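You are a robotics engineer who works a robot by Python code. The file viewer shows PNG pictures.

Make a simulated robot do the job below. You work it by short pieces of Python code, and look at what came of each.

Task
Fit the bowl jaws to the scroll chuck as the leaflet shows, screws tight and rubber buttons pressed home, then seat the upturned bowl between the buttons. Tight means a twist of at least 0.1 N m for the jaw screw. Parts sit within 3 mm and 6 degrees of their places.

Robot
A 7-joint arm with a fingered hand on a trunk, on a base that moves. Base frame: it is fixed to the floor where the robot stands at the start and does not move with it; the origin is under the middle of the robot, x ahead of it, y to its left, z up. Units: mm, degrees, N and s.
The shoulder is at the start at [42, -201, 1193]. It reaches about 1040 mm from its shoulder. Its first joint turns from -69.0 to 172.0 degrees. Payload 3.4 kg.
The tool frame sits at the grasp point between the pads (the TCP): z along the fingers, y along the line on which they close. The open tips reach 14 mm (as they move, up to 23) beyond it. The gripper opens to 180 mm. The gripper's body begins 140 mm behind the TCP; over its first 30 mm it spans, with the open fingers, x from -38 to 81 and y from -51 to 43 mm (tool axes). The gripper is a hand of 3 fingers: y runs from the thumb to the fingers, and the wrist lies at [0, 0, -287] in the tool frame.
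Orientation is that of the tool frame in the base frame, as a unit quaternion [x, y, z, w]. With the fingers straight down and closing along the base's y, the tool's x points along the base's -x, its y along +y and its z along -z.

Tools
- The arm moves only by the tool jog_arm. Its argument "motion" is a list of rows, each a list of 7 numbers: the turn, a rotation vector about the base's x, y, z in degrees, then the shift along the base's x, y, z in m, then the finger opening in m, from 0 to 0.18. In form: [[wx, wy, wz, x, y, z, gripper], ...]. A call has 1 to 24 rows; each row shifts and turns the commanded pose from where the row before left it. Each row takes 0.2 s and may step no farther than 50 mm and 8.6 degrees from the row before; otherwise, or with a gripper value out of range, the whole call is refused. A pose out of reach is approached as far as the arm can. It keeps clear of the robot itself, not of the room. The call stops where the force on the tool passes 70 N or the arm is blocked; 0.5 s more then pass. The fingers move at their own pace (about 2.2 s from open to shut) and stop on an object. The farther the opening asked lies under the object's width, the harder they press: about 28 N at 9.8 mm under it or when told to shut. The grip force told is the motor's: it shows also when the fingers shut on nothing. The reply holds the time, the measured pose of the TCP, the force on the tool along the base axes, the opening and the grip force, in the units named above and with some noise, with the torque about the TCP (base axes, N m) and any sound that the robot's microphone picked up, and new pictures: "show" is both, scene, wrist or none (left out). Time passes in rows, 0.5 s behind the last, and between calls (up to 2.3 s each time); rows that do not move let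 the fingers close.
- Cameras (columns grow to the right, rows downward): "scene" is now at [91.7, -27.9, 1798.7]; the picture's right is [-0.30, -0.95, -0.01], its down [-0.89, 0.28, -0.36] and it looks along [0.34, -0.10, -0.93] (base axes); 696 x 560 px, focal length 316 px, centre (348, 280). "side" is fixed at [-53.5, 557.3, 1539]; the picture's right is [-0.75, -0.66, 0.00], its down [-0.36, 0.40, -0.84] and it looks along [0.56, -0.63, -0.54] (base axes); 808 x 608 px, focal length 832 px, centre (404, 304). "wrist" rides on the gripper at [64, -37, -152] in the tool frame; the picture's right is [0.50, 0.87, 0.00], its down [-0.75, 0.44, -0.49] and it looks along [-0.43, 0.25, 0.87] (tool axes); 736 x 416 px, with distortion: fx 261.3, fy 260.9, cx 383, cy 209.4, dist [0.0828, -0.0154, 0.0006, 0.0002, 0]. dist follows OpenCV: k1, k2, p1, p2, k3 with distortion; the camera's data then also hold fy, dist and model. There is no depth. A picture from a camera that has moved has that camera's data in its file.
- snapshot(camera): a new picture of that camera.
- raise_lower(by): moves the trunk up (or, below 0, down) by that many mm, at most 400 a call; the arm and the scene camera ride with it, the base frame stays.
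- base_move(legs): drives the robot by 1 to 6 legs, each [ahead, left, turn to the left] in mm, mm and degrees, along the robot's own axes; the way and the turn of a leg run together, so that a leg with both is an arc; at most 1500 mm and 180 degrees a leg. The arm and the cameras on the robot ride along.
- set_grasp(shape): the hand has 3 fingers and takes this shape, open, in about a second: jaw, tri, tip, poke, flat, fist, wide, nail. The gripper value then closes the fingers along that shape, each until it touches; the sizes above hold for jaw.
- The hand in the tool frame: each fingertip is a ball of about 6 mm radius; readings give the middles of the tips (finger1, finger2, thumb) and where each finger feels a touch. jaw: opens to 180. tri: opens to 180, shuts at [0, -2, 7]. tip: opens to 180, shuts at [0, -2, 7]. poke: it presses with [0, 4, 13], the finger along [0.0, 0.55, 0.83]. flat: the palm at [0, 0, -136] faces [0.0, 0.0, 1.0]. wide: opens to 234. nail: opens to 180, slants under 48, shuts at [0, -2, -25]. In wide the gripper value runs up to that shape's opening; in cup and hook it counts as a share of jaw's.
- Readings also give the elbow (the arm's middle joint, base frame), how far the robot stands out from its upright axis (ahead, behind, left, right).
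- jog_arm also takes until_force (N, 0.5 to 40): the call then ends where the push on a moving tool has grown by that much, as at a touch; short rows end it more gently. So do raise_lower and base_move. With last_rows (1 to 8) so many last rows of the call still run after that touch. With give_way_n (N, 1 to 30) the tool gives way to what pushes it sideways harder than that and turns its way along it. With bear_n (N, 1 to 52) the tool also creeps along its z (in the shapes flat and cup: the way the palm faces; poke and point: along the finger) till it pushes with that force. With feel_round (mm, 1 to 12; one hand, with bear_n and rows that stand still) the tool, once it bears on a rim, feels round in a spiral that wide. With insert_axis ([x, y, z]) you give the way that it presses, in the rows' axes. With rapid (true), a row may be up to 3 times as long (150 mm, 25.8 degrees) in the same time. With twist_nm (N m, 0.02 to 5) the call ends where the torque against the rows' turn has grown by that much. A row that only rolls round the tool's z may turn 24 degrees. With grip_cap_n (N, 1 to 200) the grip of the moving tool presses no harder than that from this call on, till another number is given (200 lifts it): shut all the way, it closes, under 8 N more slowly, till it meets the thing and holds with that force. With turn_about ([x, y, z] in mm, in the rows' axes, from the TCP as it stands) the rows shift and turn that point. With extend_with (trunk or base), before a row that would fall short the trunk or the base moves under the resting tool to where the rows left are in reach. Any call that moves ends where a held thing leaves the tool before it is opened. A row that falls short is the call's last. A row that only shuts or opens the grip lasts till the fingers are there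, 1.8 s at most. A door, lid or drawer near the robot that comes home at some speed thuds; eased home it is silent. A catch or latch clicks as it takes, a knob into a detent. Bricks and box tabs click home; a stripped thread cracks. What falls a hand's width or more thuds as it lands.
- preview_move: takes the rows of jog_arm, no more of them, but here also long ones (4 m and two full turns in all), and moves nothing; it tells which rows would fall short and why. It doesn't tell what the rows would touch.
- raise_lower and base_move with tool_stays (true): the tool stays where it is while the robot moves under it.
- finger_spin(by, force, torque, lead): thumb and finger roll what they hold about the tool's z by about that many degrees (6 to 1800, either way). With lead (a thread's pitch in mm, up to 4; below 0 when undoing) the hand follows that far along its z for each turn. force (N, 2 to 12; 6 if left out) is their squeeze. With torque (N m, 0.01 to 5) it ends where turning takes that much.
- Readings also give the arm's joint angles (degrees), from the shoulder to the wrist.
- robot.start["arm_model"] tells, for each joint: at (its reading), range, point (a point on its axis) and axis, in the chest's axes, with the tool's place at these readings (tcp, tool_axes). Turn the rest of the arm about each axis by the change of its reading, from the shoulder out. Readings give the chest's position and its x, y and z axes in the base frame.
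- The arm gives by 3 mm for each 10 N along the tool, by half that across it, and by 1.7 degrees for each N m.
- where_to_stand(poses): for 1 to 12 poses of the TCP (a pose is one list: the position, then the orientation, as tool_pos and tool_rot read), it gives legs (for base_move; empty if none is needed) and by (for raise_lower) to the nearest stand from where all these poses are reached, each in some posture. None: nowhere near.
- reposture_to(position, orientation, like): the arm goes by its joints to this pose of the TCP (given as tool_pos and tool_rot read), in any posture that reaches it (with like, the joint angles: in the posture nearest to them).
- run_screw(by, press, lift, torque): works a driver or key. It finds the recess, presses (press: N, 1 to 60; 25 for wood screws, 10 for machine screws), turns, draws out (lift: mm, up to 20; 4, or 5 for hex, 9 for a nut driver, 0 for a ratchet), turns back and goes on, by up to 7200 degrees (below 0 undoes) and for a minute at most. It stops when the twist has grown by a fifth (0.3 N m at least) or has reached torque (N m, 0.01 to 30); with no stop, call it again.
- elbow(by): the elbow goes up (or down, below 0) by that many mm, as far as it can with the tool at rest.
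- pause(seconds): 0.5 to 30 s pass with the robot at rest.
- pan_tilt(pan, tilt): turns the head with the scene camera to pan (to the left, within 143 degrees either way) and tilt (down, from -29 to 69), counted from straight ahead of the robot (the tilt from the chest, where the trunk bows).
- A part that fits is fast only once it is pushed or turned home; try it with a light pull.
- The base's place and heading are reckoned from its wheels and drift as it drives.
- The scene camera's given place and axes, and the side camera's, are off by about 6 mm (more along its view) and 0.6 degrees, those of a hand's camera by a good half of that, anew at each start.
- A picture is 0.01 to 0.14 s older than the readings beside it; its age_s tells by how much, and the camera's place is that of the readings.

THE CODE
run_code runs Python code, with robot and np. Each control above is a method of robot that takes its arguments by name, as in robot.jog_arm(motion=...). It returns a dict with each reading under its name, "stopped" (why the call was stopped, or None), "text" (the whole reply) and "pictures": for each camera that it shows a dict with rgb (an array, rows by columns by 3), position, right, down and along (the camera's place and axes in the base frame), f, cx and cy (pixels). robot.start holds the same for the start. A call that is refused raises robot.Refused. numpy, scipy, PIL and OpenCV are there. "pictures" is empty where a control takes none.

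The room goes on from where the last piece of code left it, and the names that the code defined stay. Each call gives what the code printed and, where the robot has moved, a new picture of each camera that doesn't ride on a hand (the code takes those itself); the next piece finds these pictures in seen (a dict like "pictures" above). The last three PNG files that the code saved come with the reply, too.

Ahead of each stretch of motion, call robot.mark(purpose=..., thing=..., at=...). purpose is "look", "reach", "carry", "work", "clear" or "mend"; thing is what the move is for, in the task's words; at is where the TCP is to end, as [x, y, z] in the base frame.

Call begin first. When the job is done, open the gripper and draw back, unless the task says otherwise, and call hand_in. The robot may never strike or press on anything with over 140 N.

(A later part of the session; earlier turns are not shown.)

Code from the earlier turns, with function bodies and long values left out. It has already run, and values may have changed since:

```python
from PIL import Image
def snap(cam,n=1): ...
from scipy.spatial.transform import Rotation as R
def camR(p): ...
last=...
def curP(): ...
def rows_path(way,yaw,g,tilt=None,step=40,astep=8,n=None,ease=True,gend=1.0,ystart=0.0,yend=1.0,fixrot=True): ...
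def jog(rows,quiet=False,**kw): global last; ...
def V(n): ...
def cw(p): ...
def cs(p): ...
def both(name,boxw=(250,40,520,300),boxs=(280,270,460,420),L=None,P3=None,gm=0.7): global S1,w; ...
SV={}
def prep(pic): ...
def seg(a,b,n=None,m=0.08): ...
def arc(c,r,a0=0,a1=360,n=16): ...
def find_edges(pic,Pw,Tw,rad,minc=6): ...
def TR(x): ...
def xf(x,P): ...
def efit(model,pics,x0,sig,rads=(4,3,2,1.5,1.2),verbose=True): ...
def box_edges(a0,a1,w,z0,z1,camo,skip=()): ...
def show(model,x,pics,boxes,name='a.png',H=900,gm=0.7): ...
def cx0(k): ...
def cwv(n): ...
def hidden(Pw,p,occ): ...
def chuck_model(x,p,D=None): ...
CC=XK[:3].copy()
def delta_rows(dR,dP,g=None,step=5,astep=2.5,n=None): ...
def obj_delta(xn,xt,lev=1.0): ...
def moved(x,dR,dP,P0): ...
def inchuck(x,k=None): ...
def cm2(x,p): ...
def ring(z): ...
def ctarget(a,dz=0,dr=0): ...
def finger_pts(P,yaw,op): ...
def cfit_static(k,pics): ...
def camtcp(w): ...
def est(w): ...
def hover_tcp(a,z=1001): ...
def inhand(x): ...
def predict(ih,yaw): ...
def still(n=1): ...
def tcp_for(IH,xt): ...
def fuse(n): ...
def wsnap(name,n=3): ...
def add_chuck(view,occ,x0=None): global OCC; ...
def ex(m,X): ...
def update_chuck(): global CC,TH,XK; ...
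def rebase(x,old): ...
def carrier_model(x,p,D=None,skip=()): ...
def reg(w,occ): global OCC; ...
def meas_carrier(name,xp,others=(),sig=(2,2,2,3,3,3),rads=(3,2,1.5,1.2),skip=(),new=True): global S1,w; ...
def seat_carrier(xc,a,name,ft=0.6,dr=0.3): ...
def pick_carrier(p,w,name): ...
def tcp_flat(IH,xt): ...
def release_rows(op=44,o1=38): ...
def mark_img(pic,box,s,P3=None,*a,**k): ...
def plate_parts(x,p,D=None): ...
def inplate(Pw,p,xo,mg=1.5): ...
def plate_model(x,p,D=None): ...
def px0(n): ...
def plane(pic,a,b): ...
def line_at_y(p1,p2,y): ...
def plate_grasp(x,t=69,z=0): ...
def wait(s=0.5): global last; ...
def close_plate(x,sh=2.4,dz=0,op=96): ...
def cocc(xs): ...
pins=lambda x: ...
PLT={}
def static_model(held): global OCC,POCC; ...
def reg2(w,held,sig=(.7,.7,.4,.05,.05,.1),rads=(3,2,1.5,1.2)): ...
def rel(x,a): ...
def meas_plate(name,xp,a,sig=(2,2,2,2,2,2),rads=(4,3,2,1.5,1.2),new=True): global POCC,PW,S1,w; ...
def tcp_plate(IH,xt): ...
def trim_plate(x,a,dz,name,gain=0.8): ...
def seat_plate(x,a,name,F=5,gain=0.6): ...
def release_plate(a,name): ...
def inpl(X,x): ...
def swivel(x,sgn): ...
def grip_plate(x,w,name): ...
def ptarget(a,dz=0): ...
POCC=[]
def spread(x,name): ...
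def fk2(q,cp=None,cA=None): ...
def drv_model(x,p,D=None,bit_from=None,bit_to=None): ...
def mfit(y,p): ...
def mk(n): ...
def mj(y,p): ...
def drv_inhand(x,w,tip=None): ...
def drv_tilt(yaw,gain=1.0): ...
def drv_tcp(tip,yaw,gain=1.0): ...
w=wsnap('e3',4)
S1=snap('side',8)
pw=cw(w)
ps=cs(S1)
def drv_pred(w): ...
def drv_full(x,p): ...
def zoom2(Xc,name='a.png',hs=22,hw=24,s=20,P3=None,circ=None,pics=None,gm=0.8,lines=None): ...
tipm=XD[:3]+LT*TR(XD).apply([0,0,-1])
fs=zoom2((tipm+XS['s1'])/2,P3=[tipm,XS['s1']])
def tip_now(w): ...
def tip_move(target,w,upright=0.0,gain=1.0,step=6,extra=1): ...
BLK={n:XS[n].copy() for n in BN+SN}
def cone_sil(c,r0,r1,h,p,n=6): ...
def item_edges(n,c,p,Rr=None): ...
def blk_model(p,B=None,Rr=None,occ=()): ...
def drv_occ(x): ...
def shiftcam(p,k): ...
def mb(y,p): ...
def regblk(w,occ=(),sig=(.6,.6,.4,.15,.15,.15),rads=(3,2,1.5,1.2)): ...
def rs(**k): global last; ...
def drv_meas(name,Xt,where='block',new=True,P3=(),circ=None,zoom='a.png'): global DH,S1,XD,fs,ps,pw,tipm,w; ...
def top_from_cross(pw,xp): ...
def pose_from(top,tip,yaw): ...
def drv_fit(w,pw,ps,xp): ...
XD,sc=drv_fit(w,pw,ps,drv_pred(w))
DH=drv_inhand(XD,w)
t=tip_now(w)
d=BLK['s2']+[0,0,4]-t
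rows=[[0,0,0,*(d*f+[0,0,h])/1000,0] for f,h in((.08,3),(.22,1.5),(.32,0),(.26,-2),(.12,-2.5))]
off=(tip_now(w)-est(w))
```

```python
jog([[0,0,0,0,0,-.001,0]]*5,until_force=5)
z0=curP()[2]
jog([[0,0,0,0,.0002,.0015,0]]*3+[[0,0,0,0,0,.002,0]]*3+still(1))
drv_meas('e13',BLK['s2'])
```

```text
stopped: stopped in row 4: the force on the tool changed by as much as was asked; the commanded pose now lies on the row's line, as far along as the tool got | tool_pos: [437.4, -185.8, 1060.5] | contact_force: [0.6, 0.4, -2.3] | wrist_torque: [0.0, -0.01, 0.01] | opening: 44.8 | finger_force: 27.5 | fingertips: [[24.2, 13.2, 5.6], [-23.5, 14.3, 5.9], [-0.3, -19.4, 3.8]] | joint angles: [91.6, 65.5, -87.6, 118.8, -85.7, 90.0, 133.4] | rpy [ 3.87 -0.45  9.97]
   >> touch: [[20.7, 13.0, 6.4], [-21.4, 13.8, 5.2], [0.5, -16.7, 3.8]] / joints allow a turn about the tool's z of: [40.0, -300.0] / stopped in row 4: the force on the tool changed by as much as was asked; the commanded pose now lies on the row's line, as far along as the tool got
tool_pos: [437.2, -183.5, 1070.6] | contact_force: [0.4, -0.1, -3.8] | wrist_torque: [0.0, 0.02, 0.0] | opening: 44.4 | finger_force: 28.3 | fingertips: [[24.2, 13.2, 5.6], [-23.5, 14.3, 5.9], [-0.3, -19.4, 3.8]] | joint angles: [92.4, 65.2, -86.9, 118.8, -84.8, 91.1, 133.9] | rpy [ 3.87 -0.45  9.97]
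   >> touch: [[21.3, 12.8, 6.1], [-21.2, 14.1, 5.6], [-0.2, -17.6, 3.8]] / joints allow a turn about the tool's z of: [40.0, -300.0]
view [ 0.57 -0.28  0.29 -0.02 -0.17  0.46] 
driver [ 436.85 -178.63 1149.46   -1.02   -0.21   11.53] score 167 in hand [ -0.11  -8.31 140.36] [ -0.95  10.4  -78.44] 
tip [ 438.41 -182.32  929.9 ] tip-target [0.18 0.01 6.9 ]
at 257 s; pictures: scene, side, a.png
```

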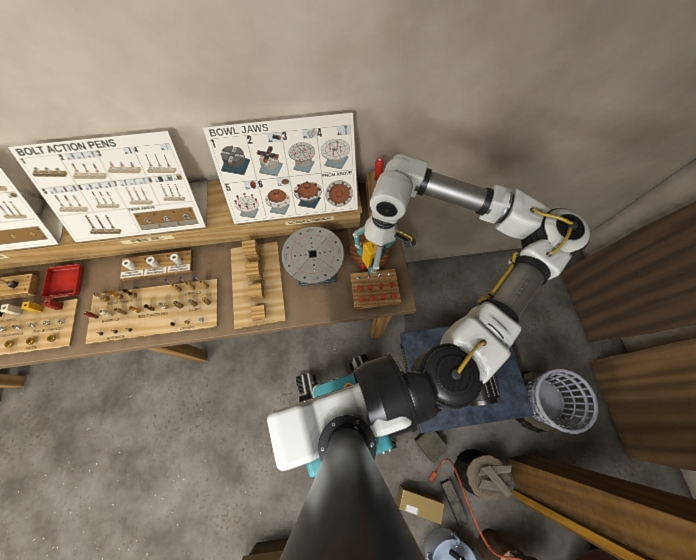

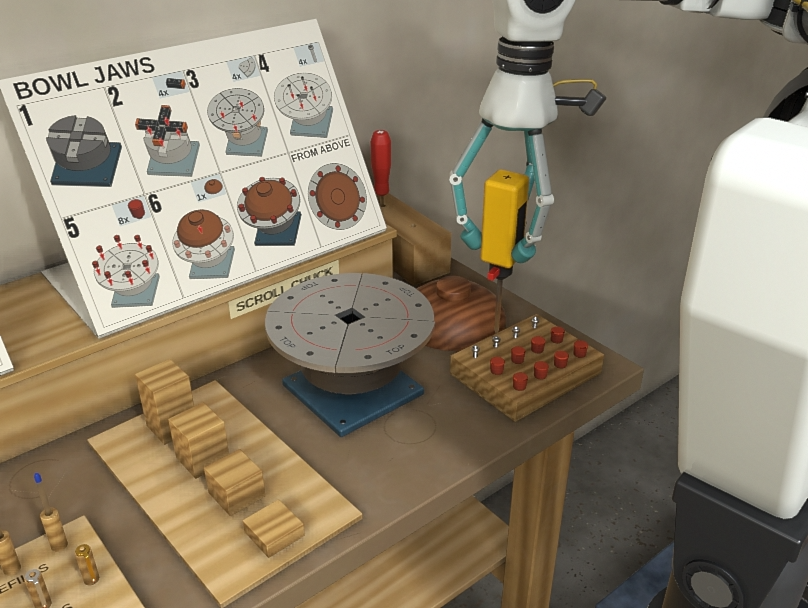

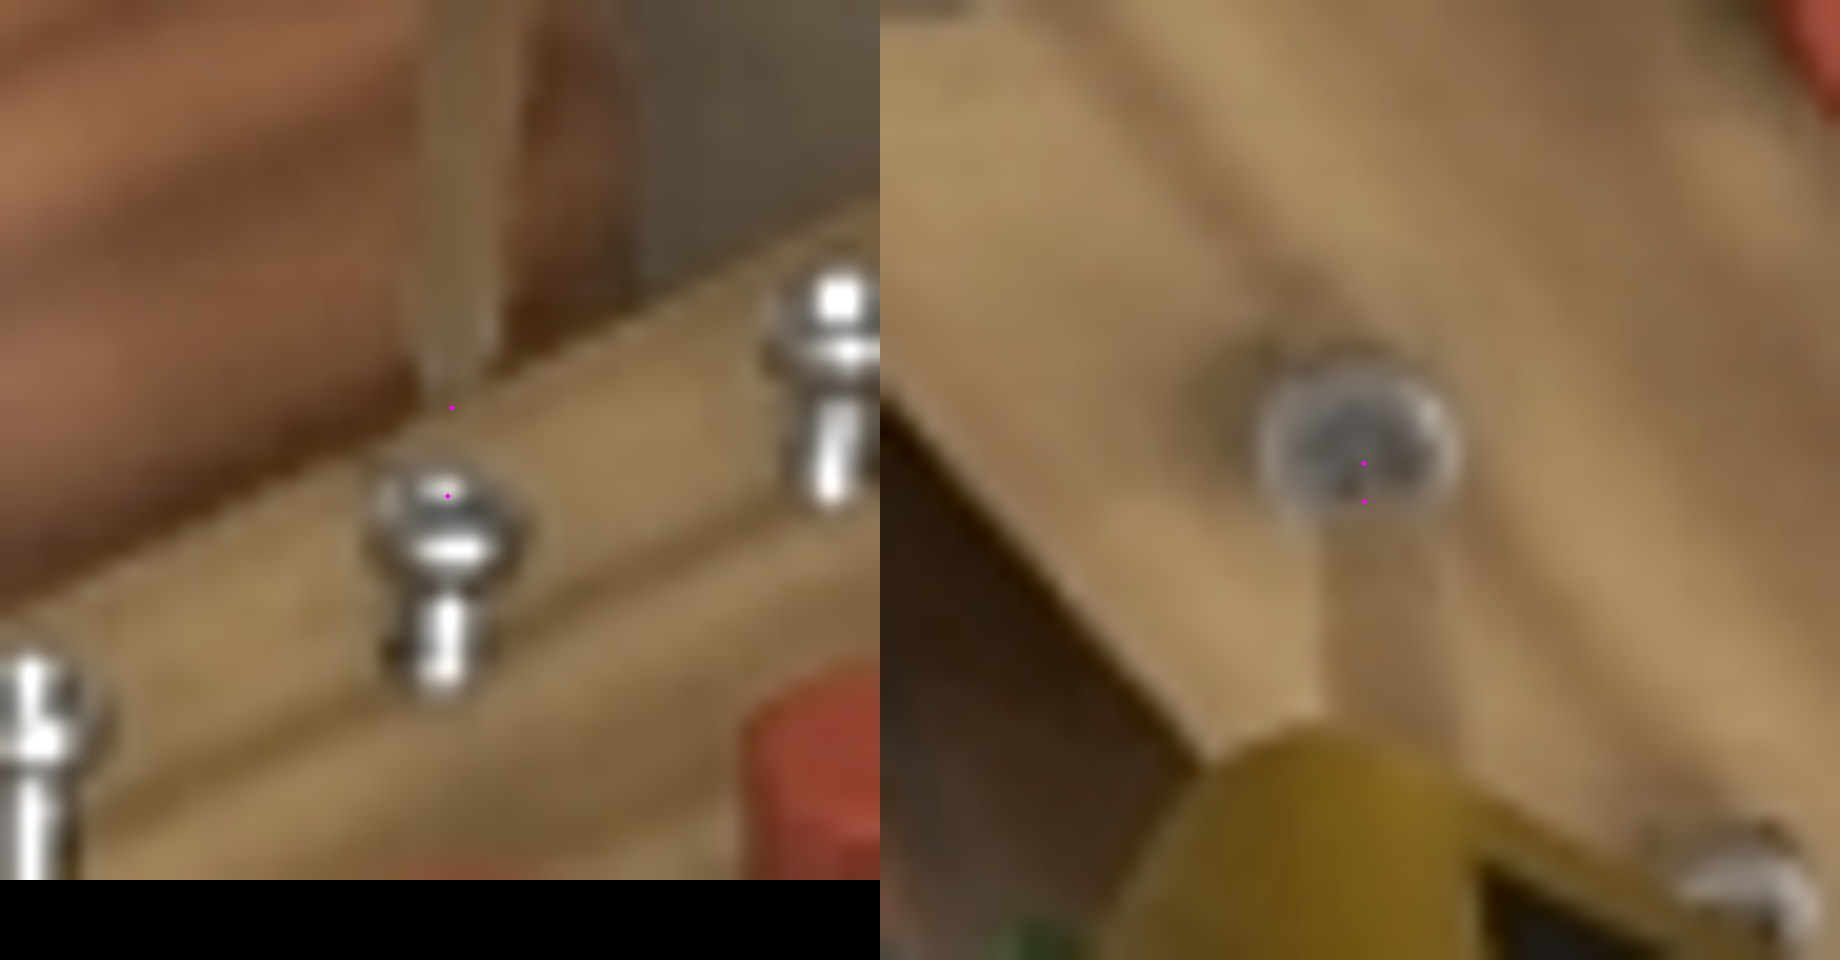

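```python
HOLE=np.array([688.2,-307.4,951.0])
def drv_meas(name,Xt,where='block',new=True,P3=(),circ=None,zoom='a.png'):
    global w,S1,pw,ps,XD,DH,tipm,fs
    if new: w=wsnap(name,4); S1=snap('side',8); SV[name]=S1
    ps=cs(S1); xp=drv_pred(w)
    pw,k=regblk(w,drv_occ(xp)) if where=='block' else (regpl(w,drv_occ(xp)) if where=='chuck' else (cw(w),0))
    XD,sc=drv_fit(w,pw,ps,xp)
    DH=drv_inhand(XD,w); tipm=tip_now(w); print('view',k,'\ndriver',XD,'score',sc,'in hand',DH['tip'],DH['top'],'\ntip',tipm,'tip-target',tipm-Xt)
    fs=zoom2((tipm+Xt)/2,zoom,P3=[tipm,Xt,*P3],circ=circ)
tg,Tl=drv_tcp(HOLE+[0,0,10],-15.5); print(tg,Tl.as_rotvec(degrees=True))
P0=curP()
robot.mark(purpose='mend',thing='electric screwdriver, back to its stand',at=[float(tg[0]),float(tg[1]),1028.])
rows=rows_path([P0+[5,-3,25],[480,-205,1118],[600,-268,1124],tg+[-14,7,14],tg],-15.5,0,tilt=Tl,step=30,astep=5,ystart=0.1,yend=0.85)
print(len(rows)); jog(rows+still(2))
drv_meas('e14',HOLE,'stand')
```

```text
[ 686.6  -310.76 1101.56] [ 4.65 -1.52  0.  ]
12
tool_pos: [685.4, -312.1, 1102.5] | contact_force: [0.6, 0.2, -2.5] | wrist_torque: [-0.02, 0.0, -0.01] | opening: 43.6 | finger_force: 27.7 | fingertips: [[24.2, 13.2, 5.6], [-23.5, 14.3, 5.9], [-0.3, -19.4, 3.8]] | joint angles: [93.4, 49.0, -84.7, 61.8, -88.4, 95.1, 118.8] | rpy [  4.44  -0.32 -15.66]
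   >> mean force: [0.11, -0.21, -3.38] / touch: [[21.2, 13.6, 6.3], [-21.1, 14.1, 5.9], [0.2, -16.4, 4.3]] / joints allow a turn about the tool's z of: [50.0, -290.0]
view 0 
driver [ 688.48 -306.63 1181.13   -0.35   -0.12  -16.02] score 166 in hand [ -0.53  -6.48 140.9 ] [ -1.31  11.88 -77.93] 
tip [ 688.53 -308.05  961.54] tip-target [ 0.33 -0.65 10.54]
at 261 s; pictures: scene, side, a.png
```

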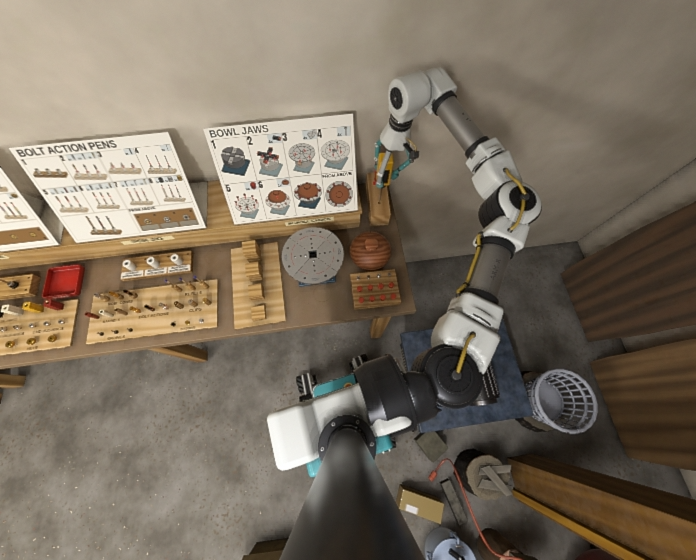

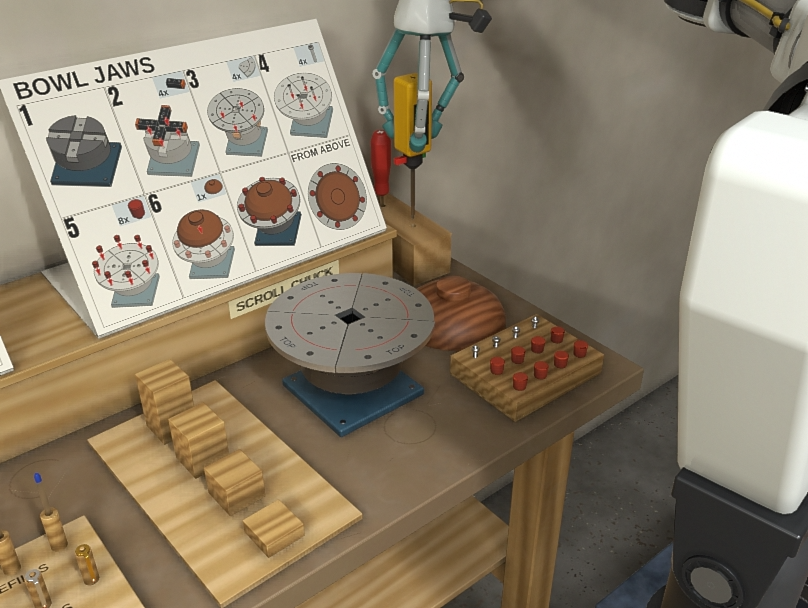

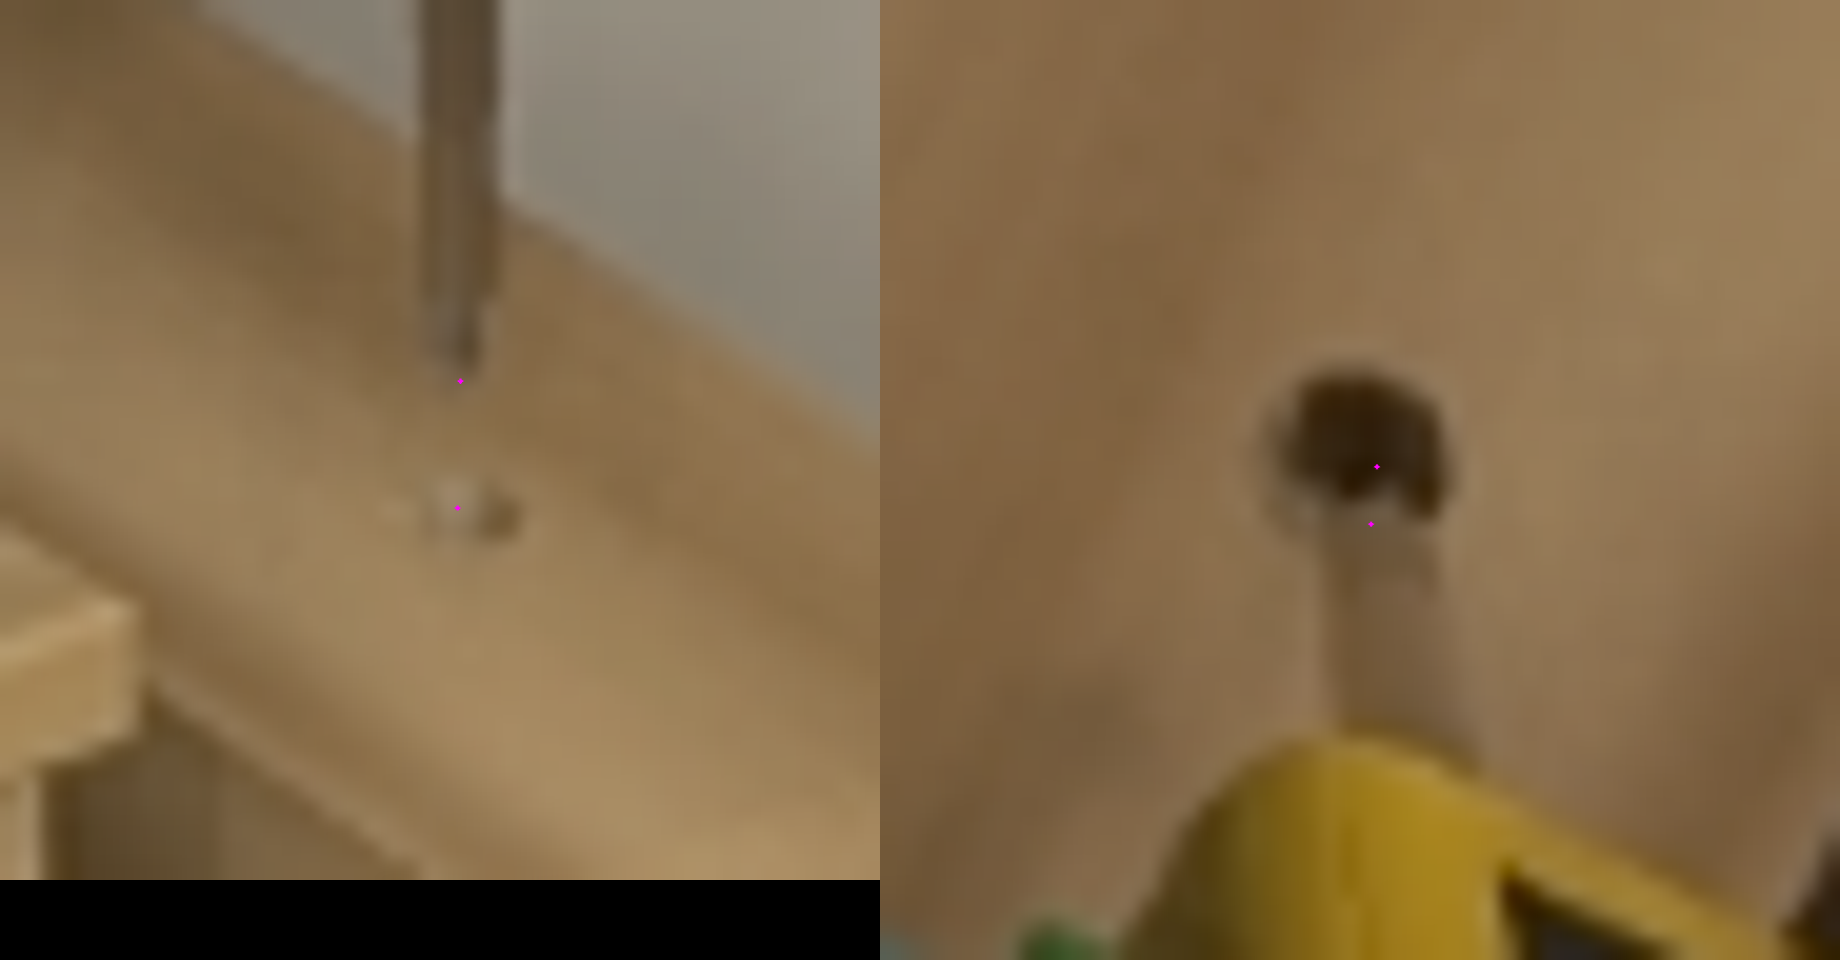

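```python
jog([[0,0,0,-.0003,.0002,-.004,0]]+[[0,0,0,0,0,-.005,0]]*13+[[0,0,0,0,0,-.002,0]]*5,until_force=3.5)
drv_meas('e15',HOLE,'stand')
show(drv_full,XD,[ps,pw],[45,50],'a.png',H=800)
```

```text
stopped: stopped in row 19: the force on the tool changed by as much as was asked; the commanded pose now lies on the row's line, as far along as the tool got | tool_pos: [686.2, -310.5, 1027.6] | contact_force: [-0.2, -1.8, -1.1] | wrist_torque: [-0.06, -0.05, -0.01] | opening: 43.3 | finger_force: 28.5 | fingertips: [[24.2, 13.2, 5.6], [-23.5, 14.3, 5.9], [-0.3, -19.4, 3.8]] | joint angles: [89.1, 49.6, -88.7, 62.8, -87.6, 87.3, 118.7] | rpy [  4.44  -0.32 -15.54]
   >> touch: [[21.2, 12.1, 5.7], [-20.2, 13.7, 6.3], [0.4, -15.8, 4.2]] / joints allow a turn about the tool's z of: [50.0, -290.0] / stopped in row 19: the force on the tool changed by as much as was asked; the commanded pose now lies on the row's line, as far along as the tool got
view 0 
driver [ 686.91 -304.43 1106.53   -0.47   -0.69  -14.64] score 132 in hand [ -0.62  -6.8  140.33] [  0.82  11.96 -78.46] 
tip [ 689.01 -306.84  886.95] tip-target [  0.81   0.56 -64.05]
at 265 s; pictures: scene, side, a.png
```

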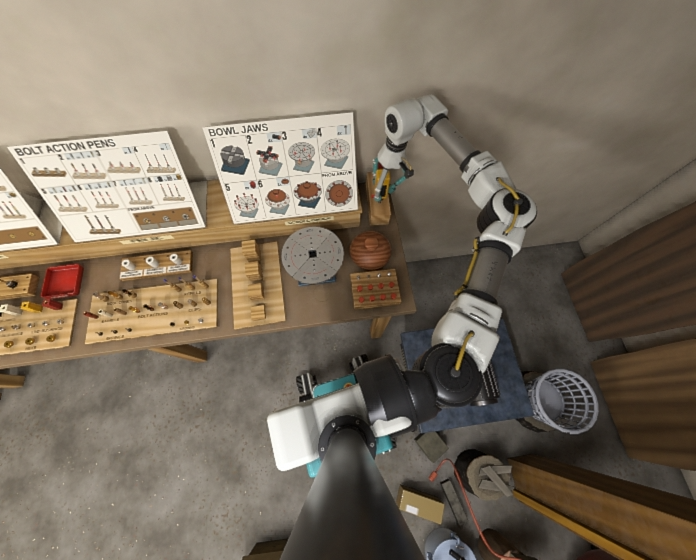

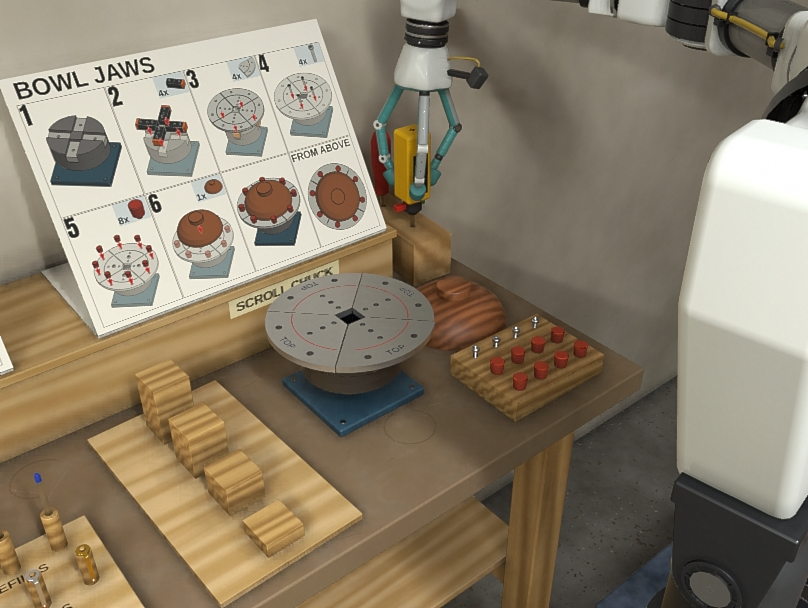

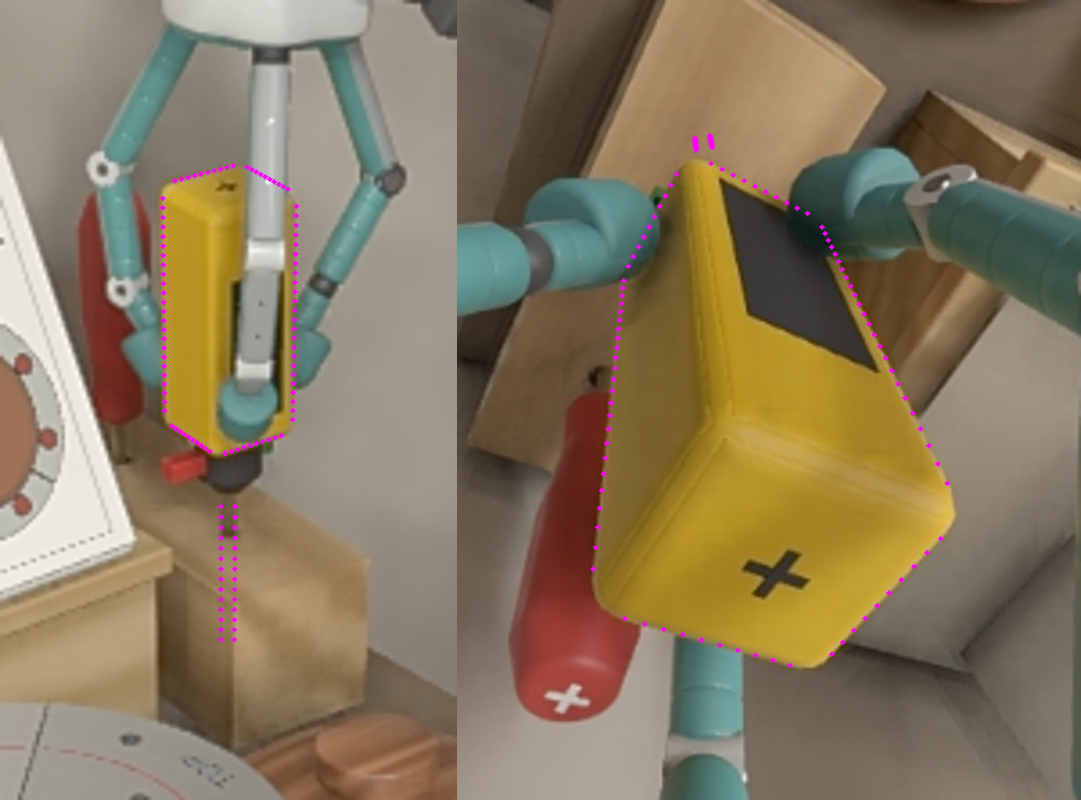

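```python
robot.mark(purpose='clear',thing='electric screwdriver',at=[688.,-307.,1135.])
jog([[0,0,0,0,0,0,0.074]],quiet=True)
jog(rows_path([[688,-307.5,1050],[688,-307,1130]],-15,74,step=24,astep=3,ease=False),quiet=True)
YS=46
tg=np.r_[BLK['s4'][:2],946]
robot.mark(purpose='reach',thing='jaw screw',at=[float(tg[0]),float(tg[1]),927.])
rows=rows_path([[672,-304,1142],[600,-292,1122],[470,-262,1010],tg+[3,0,18],tg],YS,26,step=36,astep=7,ystart=0.15,yend=0.9,gend=0.9)
print(len(rows)); jog(rows+[[0,0,0,0,0,0,0.026]])
w=wsnap('g0',4); S1=snap('side',8); SV['g0']=S1; ps=cs(S1); pw,k=regblk(w); print(k,est(w))
C=est(w)+k[:3]
fs=zoom2(BLK['s4'],hs=40,hw=40,s=11,P3=[BLK['s4'],np.r_[C[:2],923]])
Image.fromarray(w['rgb']).resize((1472,832),Image.BICUBIC).save('b.png')
```

```text
14
tool_pos: [424.3, -250.8, 943.4] | contact_force: [0.3, -0.2, 0.9] | wrist_torque: [0.03, -0.01, -0.02] | opening: 24.9 | finger_force: 0.1 | fingertips: [[15.8, 10.6, 7.1], [-15.4, 8.9, 6.5], [-0.5, -19.1, 7.8]] | joint angles: [80.9, 72.7, -93.2, 118.4, -98.5, 80.5, 90.6] | rpy [ 0.21 -0.09 45.9 ]
   >> joints allow a turn about the tool's z of: [80.0, -260.0]
[ 0.67  0.29  0.68 -0.06 -0.03  0.13] [ 424.28 -250.85  943.29]
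at 272 s; pictures: scene, side, a.png, b.png
```

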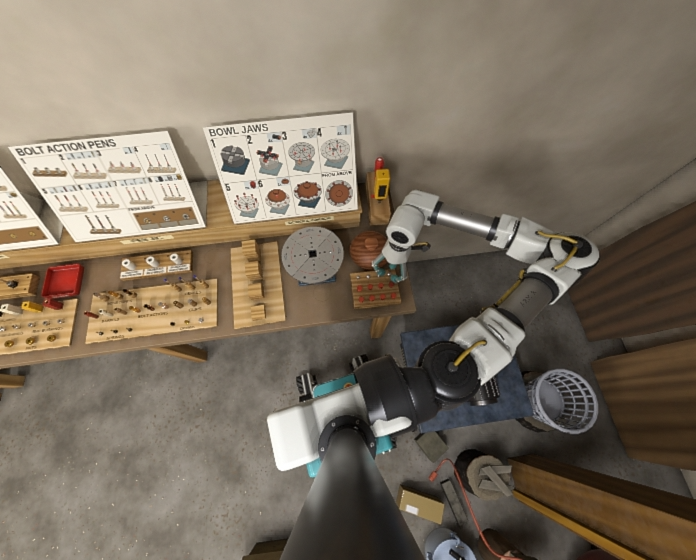

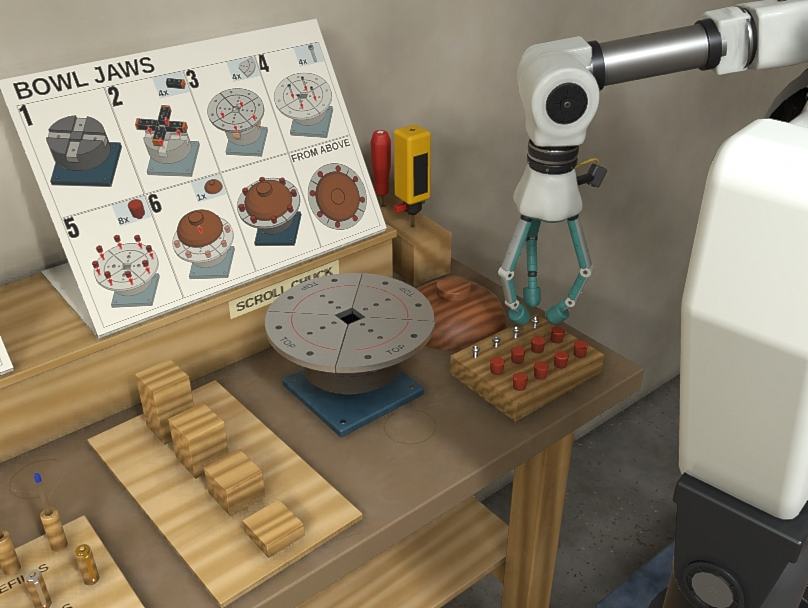

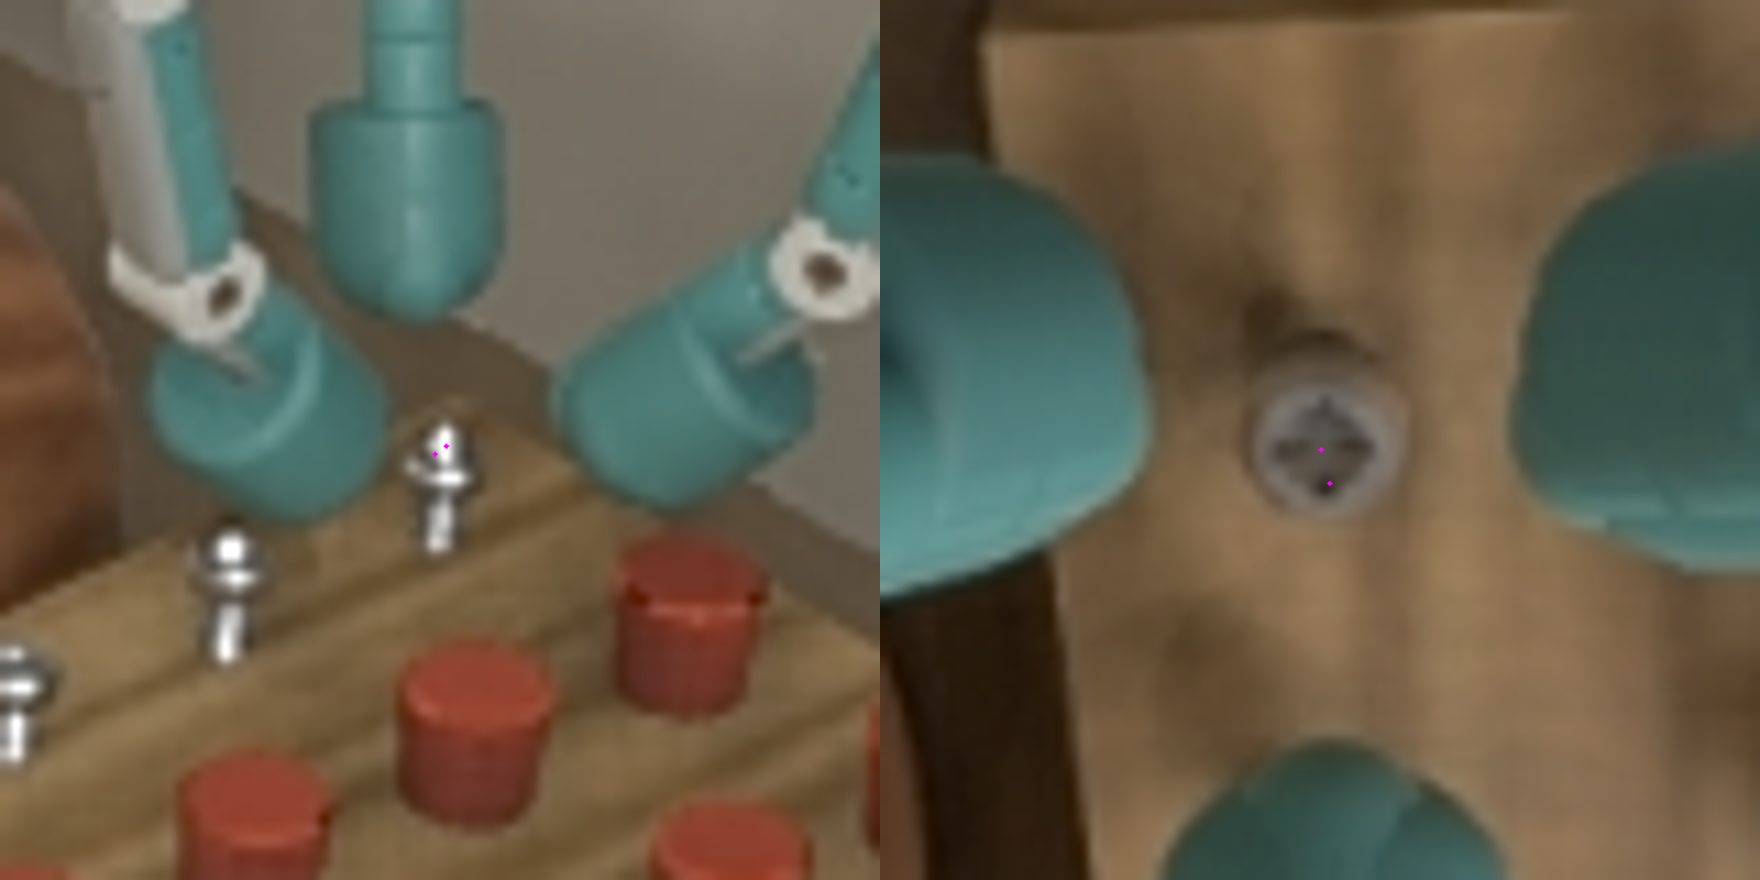

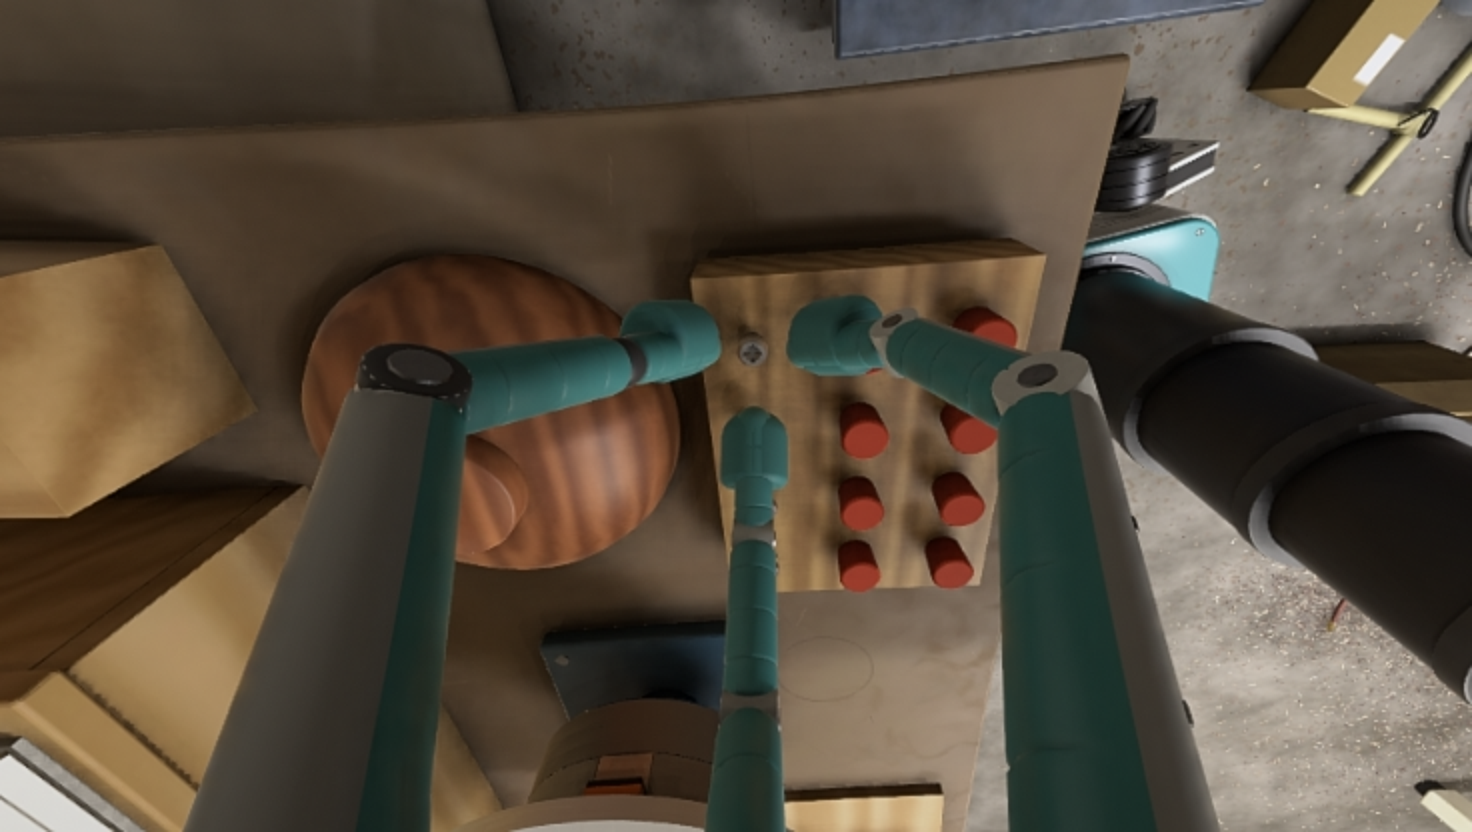

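```python
def grab_screw(n,C,name,zt=927.3,gain=0.8,cap=10):
    global w,S1,ps,pw,fs
    d=np.r_[BLK[n][:2],zt]-C; d[:2]*=gain
    fr=[(.5,.2),(.35,.25),(.15,.25),(0,.18),(0,.12)]
    jog([[0,0,0,float(d[0]*a/1000),float(d[1]*a/1000),float(d[2]*b/1000),0.026-0.002*i] for i,(a,b) in enumerate(fr)],until_force=3)
    if last['stopped']: return
    jog([[0,0,0,0,0,0,0.0]]*2,grip_cap_n=cap)
    w=wsnap(name,4); S1=snap('side',8); SV[name]=S1; ps=cs(S1); pw,k=regblk(w); print(k,est(w)+k[:3])
    fs=zoom2(BLK[n],hs=40,hw=40,s=11,P3=[BLK[n]])
grab_screw('s4',C,'g1')
```

```text
tool_pos: [425.5, -254.4, 928.4] | contact_force: [0.9, -0.2, -0.5] | wrist_torque: [0.04, 0.01, 0.01] | opening: 18.8 | finger_force: 0.2 | fingertips: [[12.2, 6.8, 6.7], [-13.3, 6.7, 6.8], [0.3, -15.1, 6.8]] | joint angles: [79.4, 72.5, -93.8, 117.4, -99.8, 78.8, 90.1] | rpy [ 0.32 -0.13 45.79]
   >> joints allow a turn about the tool's z of: [80.0, -260.0]
tool_pos: [425.3, -254.5, 928.4] | contact_force: [-0.3, 0.3, 0.0] | wrist_torque: [-0.03, -0.01, 0.01] | opening: 8.2 | finger_force: 9.8 | fingertips: [[8.1, 3.3, 7.2], [-8.0, 5.5, 7.1], [0.4, -8.2, 7.2]] | joint angles: [79.4, 72.5, -93.8, 117.4, -99.8, 78.8, 90.1] | rpy [ 0.32 -0.13 45.79]
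   >> mean force: [0.11, 0.09, 0.23] / touch: [[4.3, 1.6, 6.9], [-5.1, 3.0, 7.6], [-1.0, -5.2, 7.0]] / joints allow a turn about the tool's z of: [80.0, -260.0]
[-0.    0.63 -0.13 -0.17 -0.03  0.26] [ 425.85 -253.72  928.54]
at 275 s; pictures: scene, side, a.png
```

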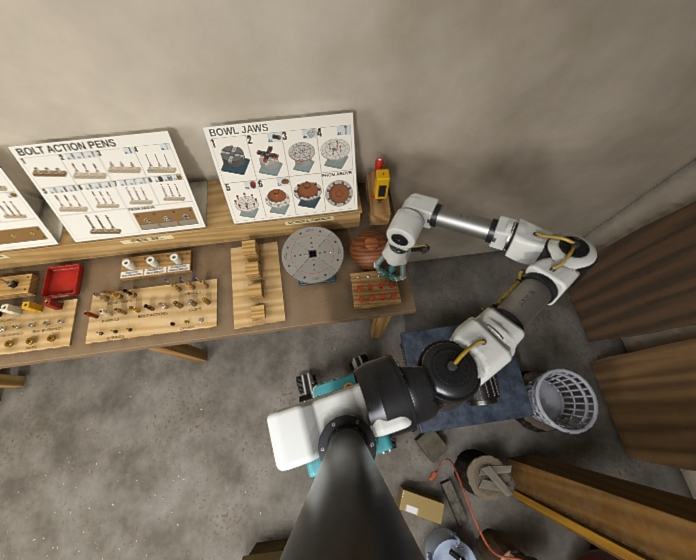

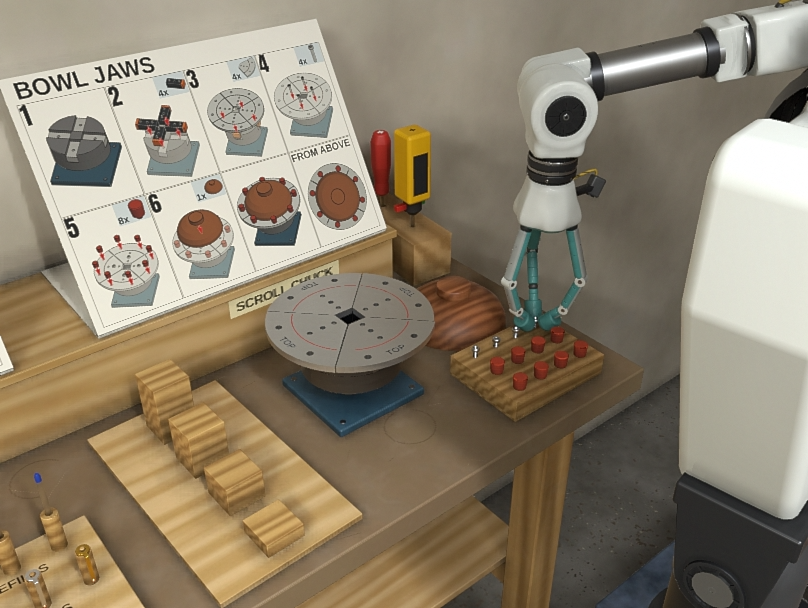

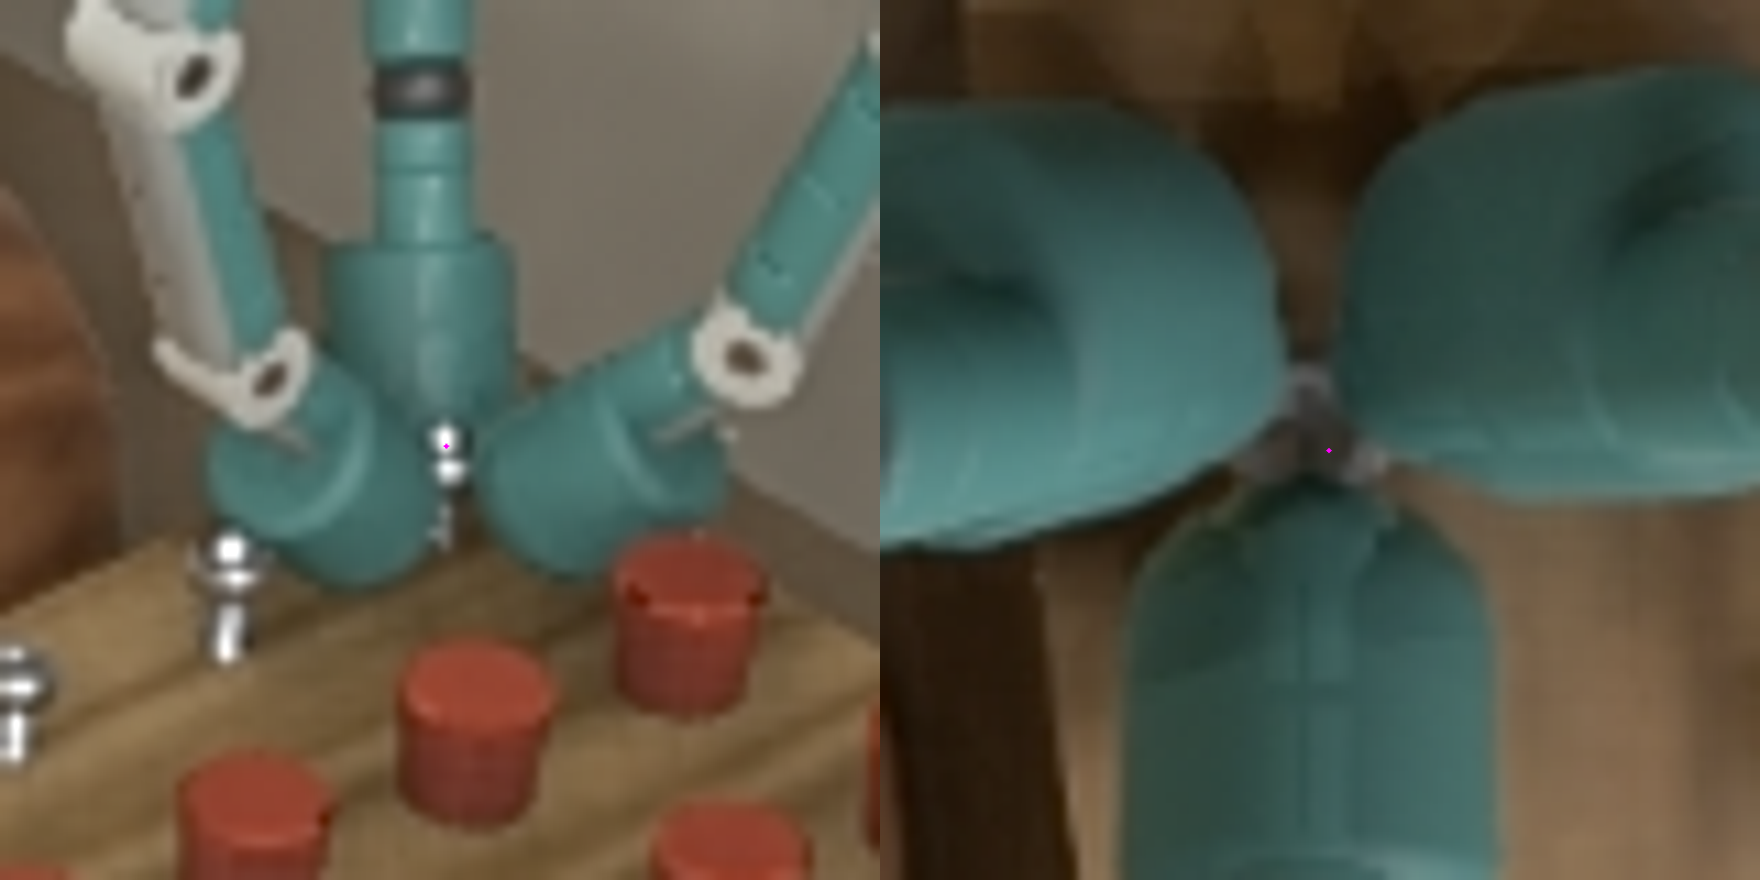

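```python
FILLED=[]   # (centre, radius, height) of things standing on the plates
def pl_model(p,occ=()):
    global POCC
    POCC=[]; Ps=[];Ts=[];Vs=[]
    for a,c in PLT.items():
        P_,T_,v=plate_model(c,p); Ps.append(P_);Ts.append(T_);Vs.append(v&(P_[:,2]>c[2]-1))
    P_=np.vstack(Ps);T_=np.vstack(Ts);v=np.concatenate(Vs)
    oc=list(occ)+[(np.r_[c,0,0,0],[-r,-r,-1],[r,r,h]) for c,r,h in FILLED]
    cc=(P_-p['position'])@camR(p).T
    return P_,T_,v&~hidden(P_,p,oc)&(cc[:,2]>0.4*np.linalg.norm(cc,axis=1))
def regpl(w,occ=(),sig=(.8,.8,.5,.12,.12,.15),rads=(3,2,1.5,1.2)):
    p=cw(w); P_,T_,v=pl_model(p,occ); c0=np.array(p['position'])
    m=lambda x,p_:(R.from_rotvec(x[3:],degrees=True).apply(P_-c0)+c0+x[:3],T_,v)
    k=efit(m,[p],np.zeros(6),sig,rads=rads,verbose=False)
    q=dict(p); q['position']=c0-k[:3]; M=camR(p)@R.from_rotvec(k[3:],degrees=True).as_matrix(); q['right'],q['down'],q['along']=M
    return q,-k
HS={a:PLT[a][:3].copy() for a in PLT}; print(HS)
def carry_screw(a,zh,yaw=46,off=(0,0)):
    P0=curP(); tg=np.r_[HS[a][:2]-np.array(off),zh]
    robot.mark(purpose='carry',thing='jaw screw',at=[float(tg[0]),float(tg[1]),1011.])
    u=(tg[:2]-P0[:2])/np.linalg.norm(tg[:2]-P0[:2]); zt=max(zh+6,1050)
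    first=[[0,0,0,0,0,d/1000,0] for d in (3,6,9,11,12)]
    Pm=P0+[0,0,41]; sv=last['tool_pos']; last['tool_pos']=list(Pm)
    dist=np.linalg.norm(P0[:2]-CC[:2])-101
    rows=rows_path([np.r_[P0[:2]+u*min(10,dist*.1),1005],np.r_[P0[:2]+u*max(12,dist-45),zt-4],np.r_[tg[:2]-u*25,zt],tg],yaw,0,step=26,astep=6,ystart=0.2,yend=0.9)
    last['tool_pos']=sv
    jog(first+rows+still(2))
def screw_look(name,a,zc=None):
    global w,S1,ps,pw,fs,C
    w=wsnap(name,5); S1=snap('side',10); SV[name]=S1; ps=cs(S1); pw,k=regpl(w); C=est(w)+k[:3]; print('view',k,'TCP',C,'TCP-hole',C-HS[a])
    fs=zoom2(np.r_[C[:2],zc or (C[2]+HS[a][2])/2-5],hs=32,hw=32,s=14,P3=[HS[a]],lines=[[C-[0,0,7],C-[0,0,42]]])
carry_screw(0,1050); screw_look('g2',0)
```

```text
{0: array([579.68, -26.91, 993.61]), 180: array([501.28, -14.18, 993.87]), 270: array([534.1 , -59.27, 993.53]), 90: array([547.37,  18.43, 993.75])}
tool_pos: [579.3, -25.9, 1050.0] | contact_force: [0.0, 0.4, 0.7] | wrist_torque: [-0.03, 0.0, -0.02] | opening: 8.2 | finger_force: 10.4 | fingertips: [[8.1, 3.3, 7.2], [-8.0, 5.5, 7.1], [0.4, -8.2, 7.2]] | joint angles: [91.2, 30.9, -88.7, 87.9, -89.9, 91.9, 101.2] | rpy [-0.32  0.13 45.79]
   >> mean force: [0.21, 0.21, 0.08] / touch: [[4.0, 2.0, 6.7], [-4.0, 2.9, 7.2], [-0.1, -5.0, 6.8]] / joints allow a turn about the tool's z of: [70.0, -270.0]
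view [ 0.8  -1.11 -0.56  0.08  0.04  0.1 ] TCP [ 580.12  -26.45 1049.63] TCP-hole [ 0.44  0.47 56.03]
at 280 s; pictures: scene, side, a.png
```

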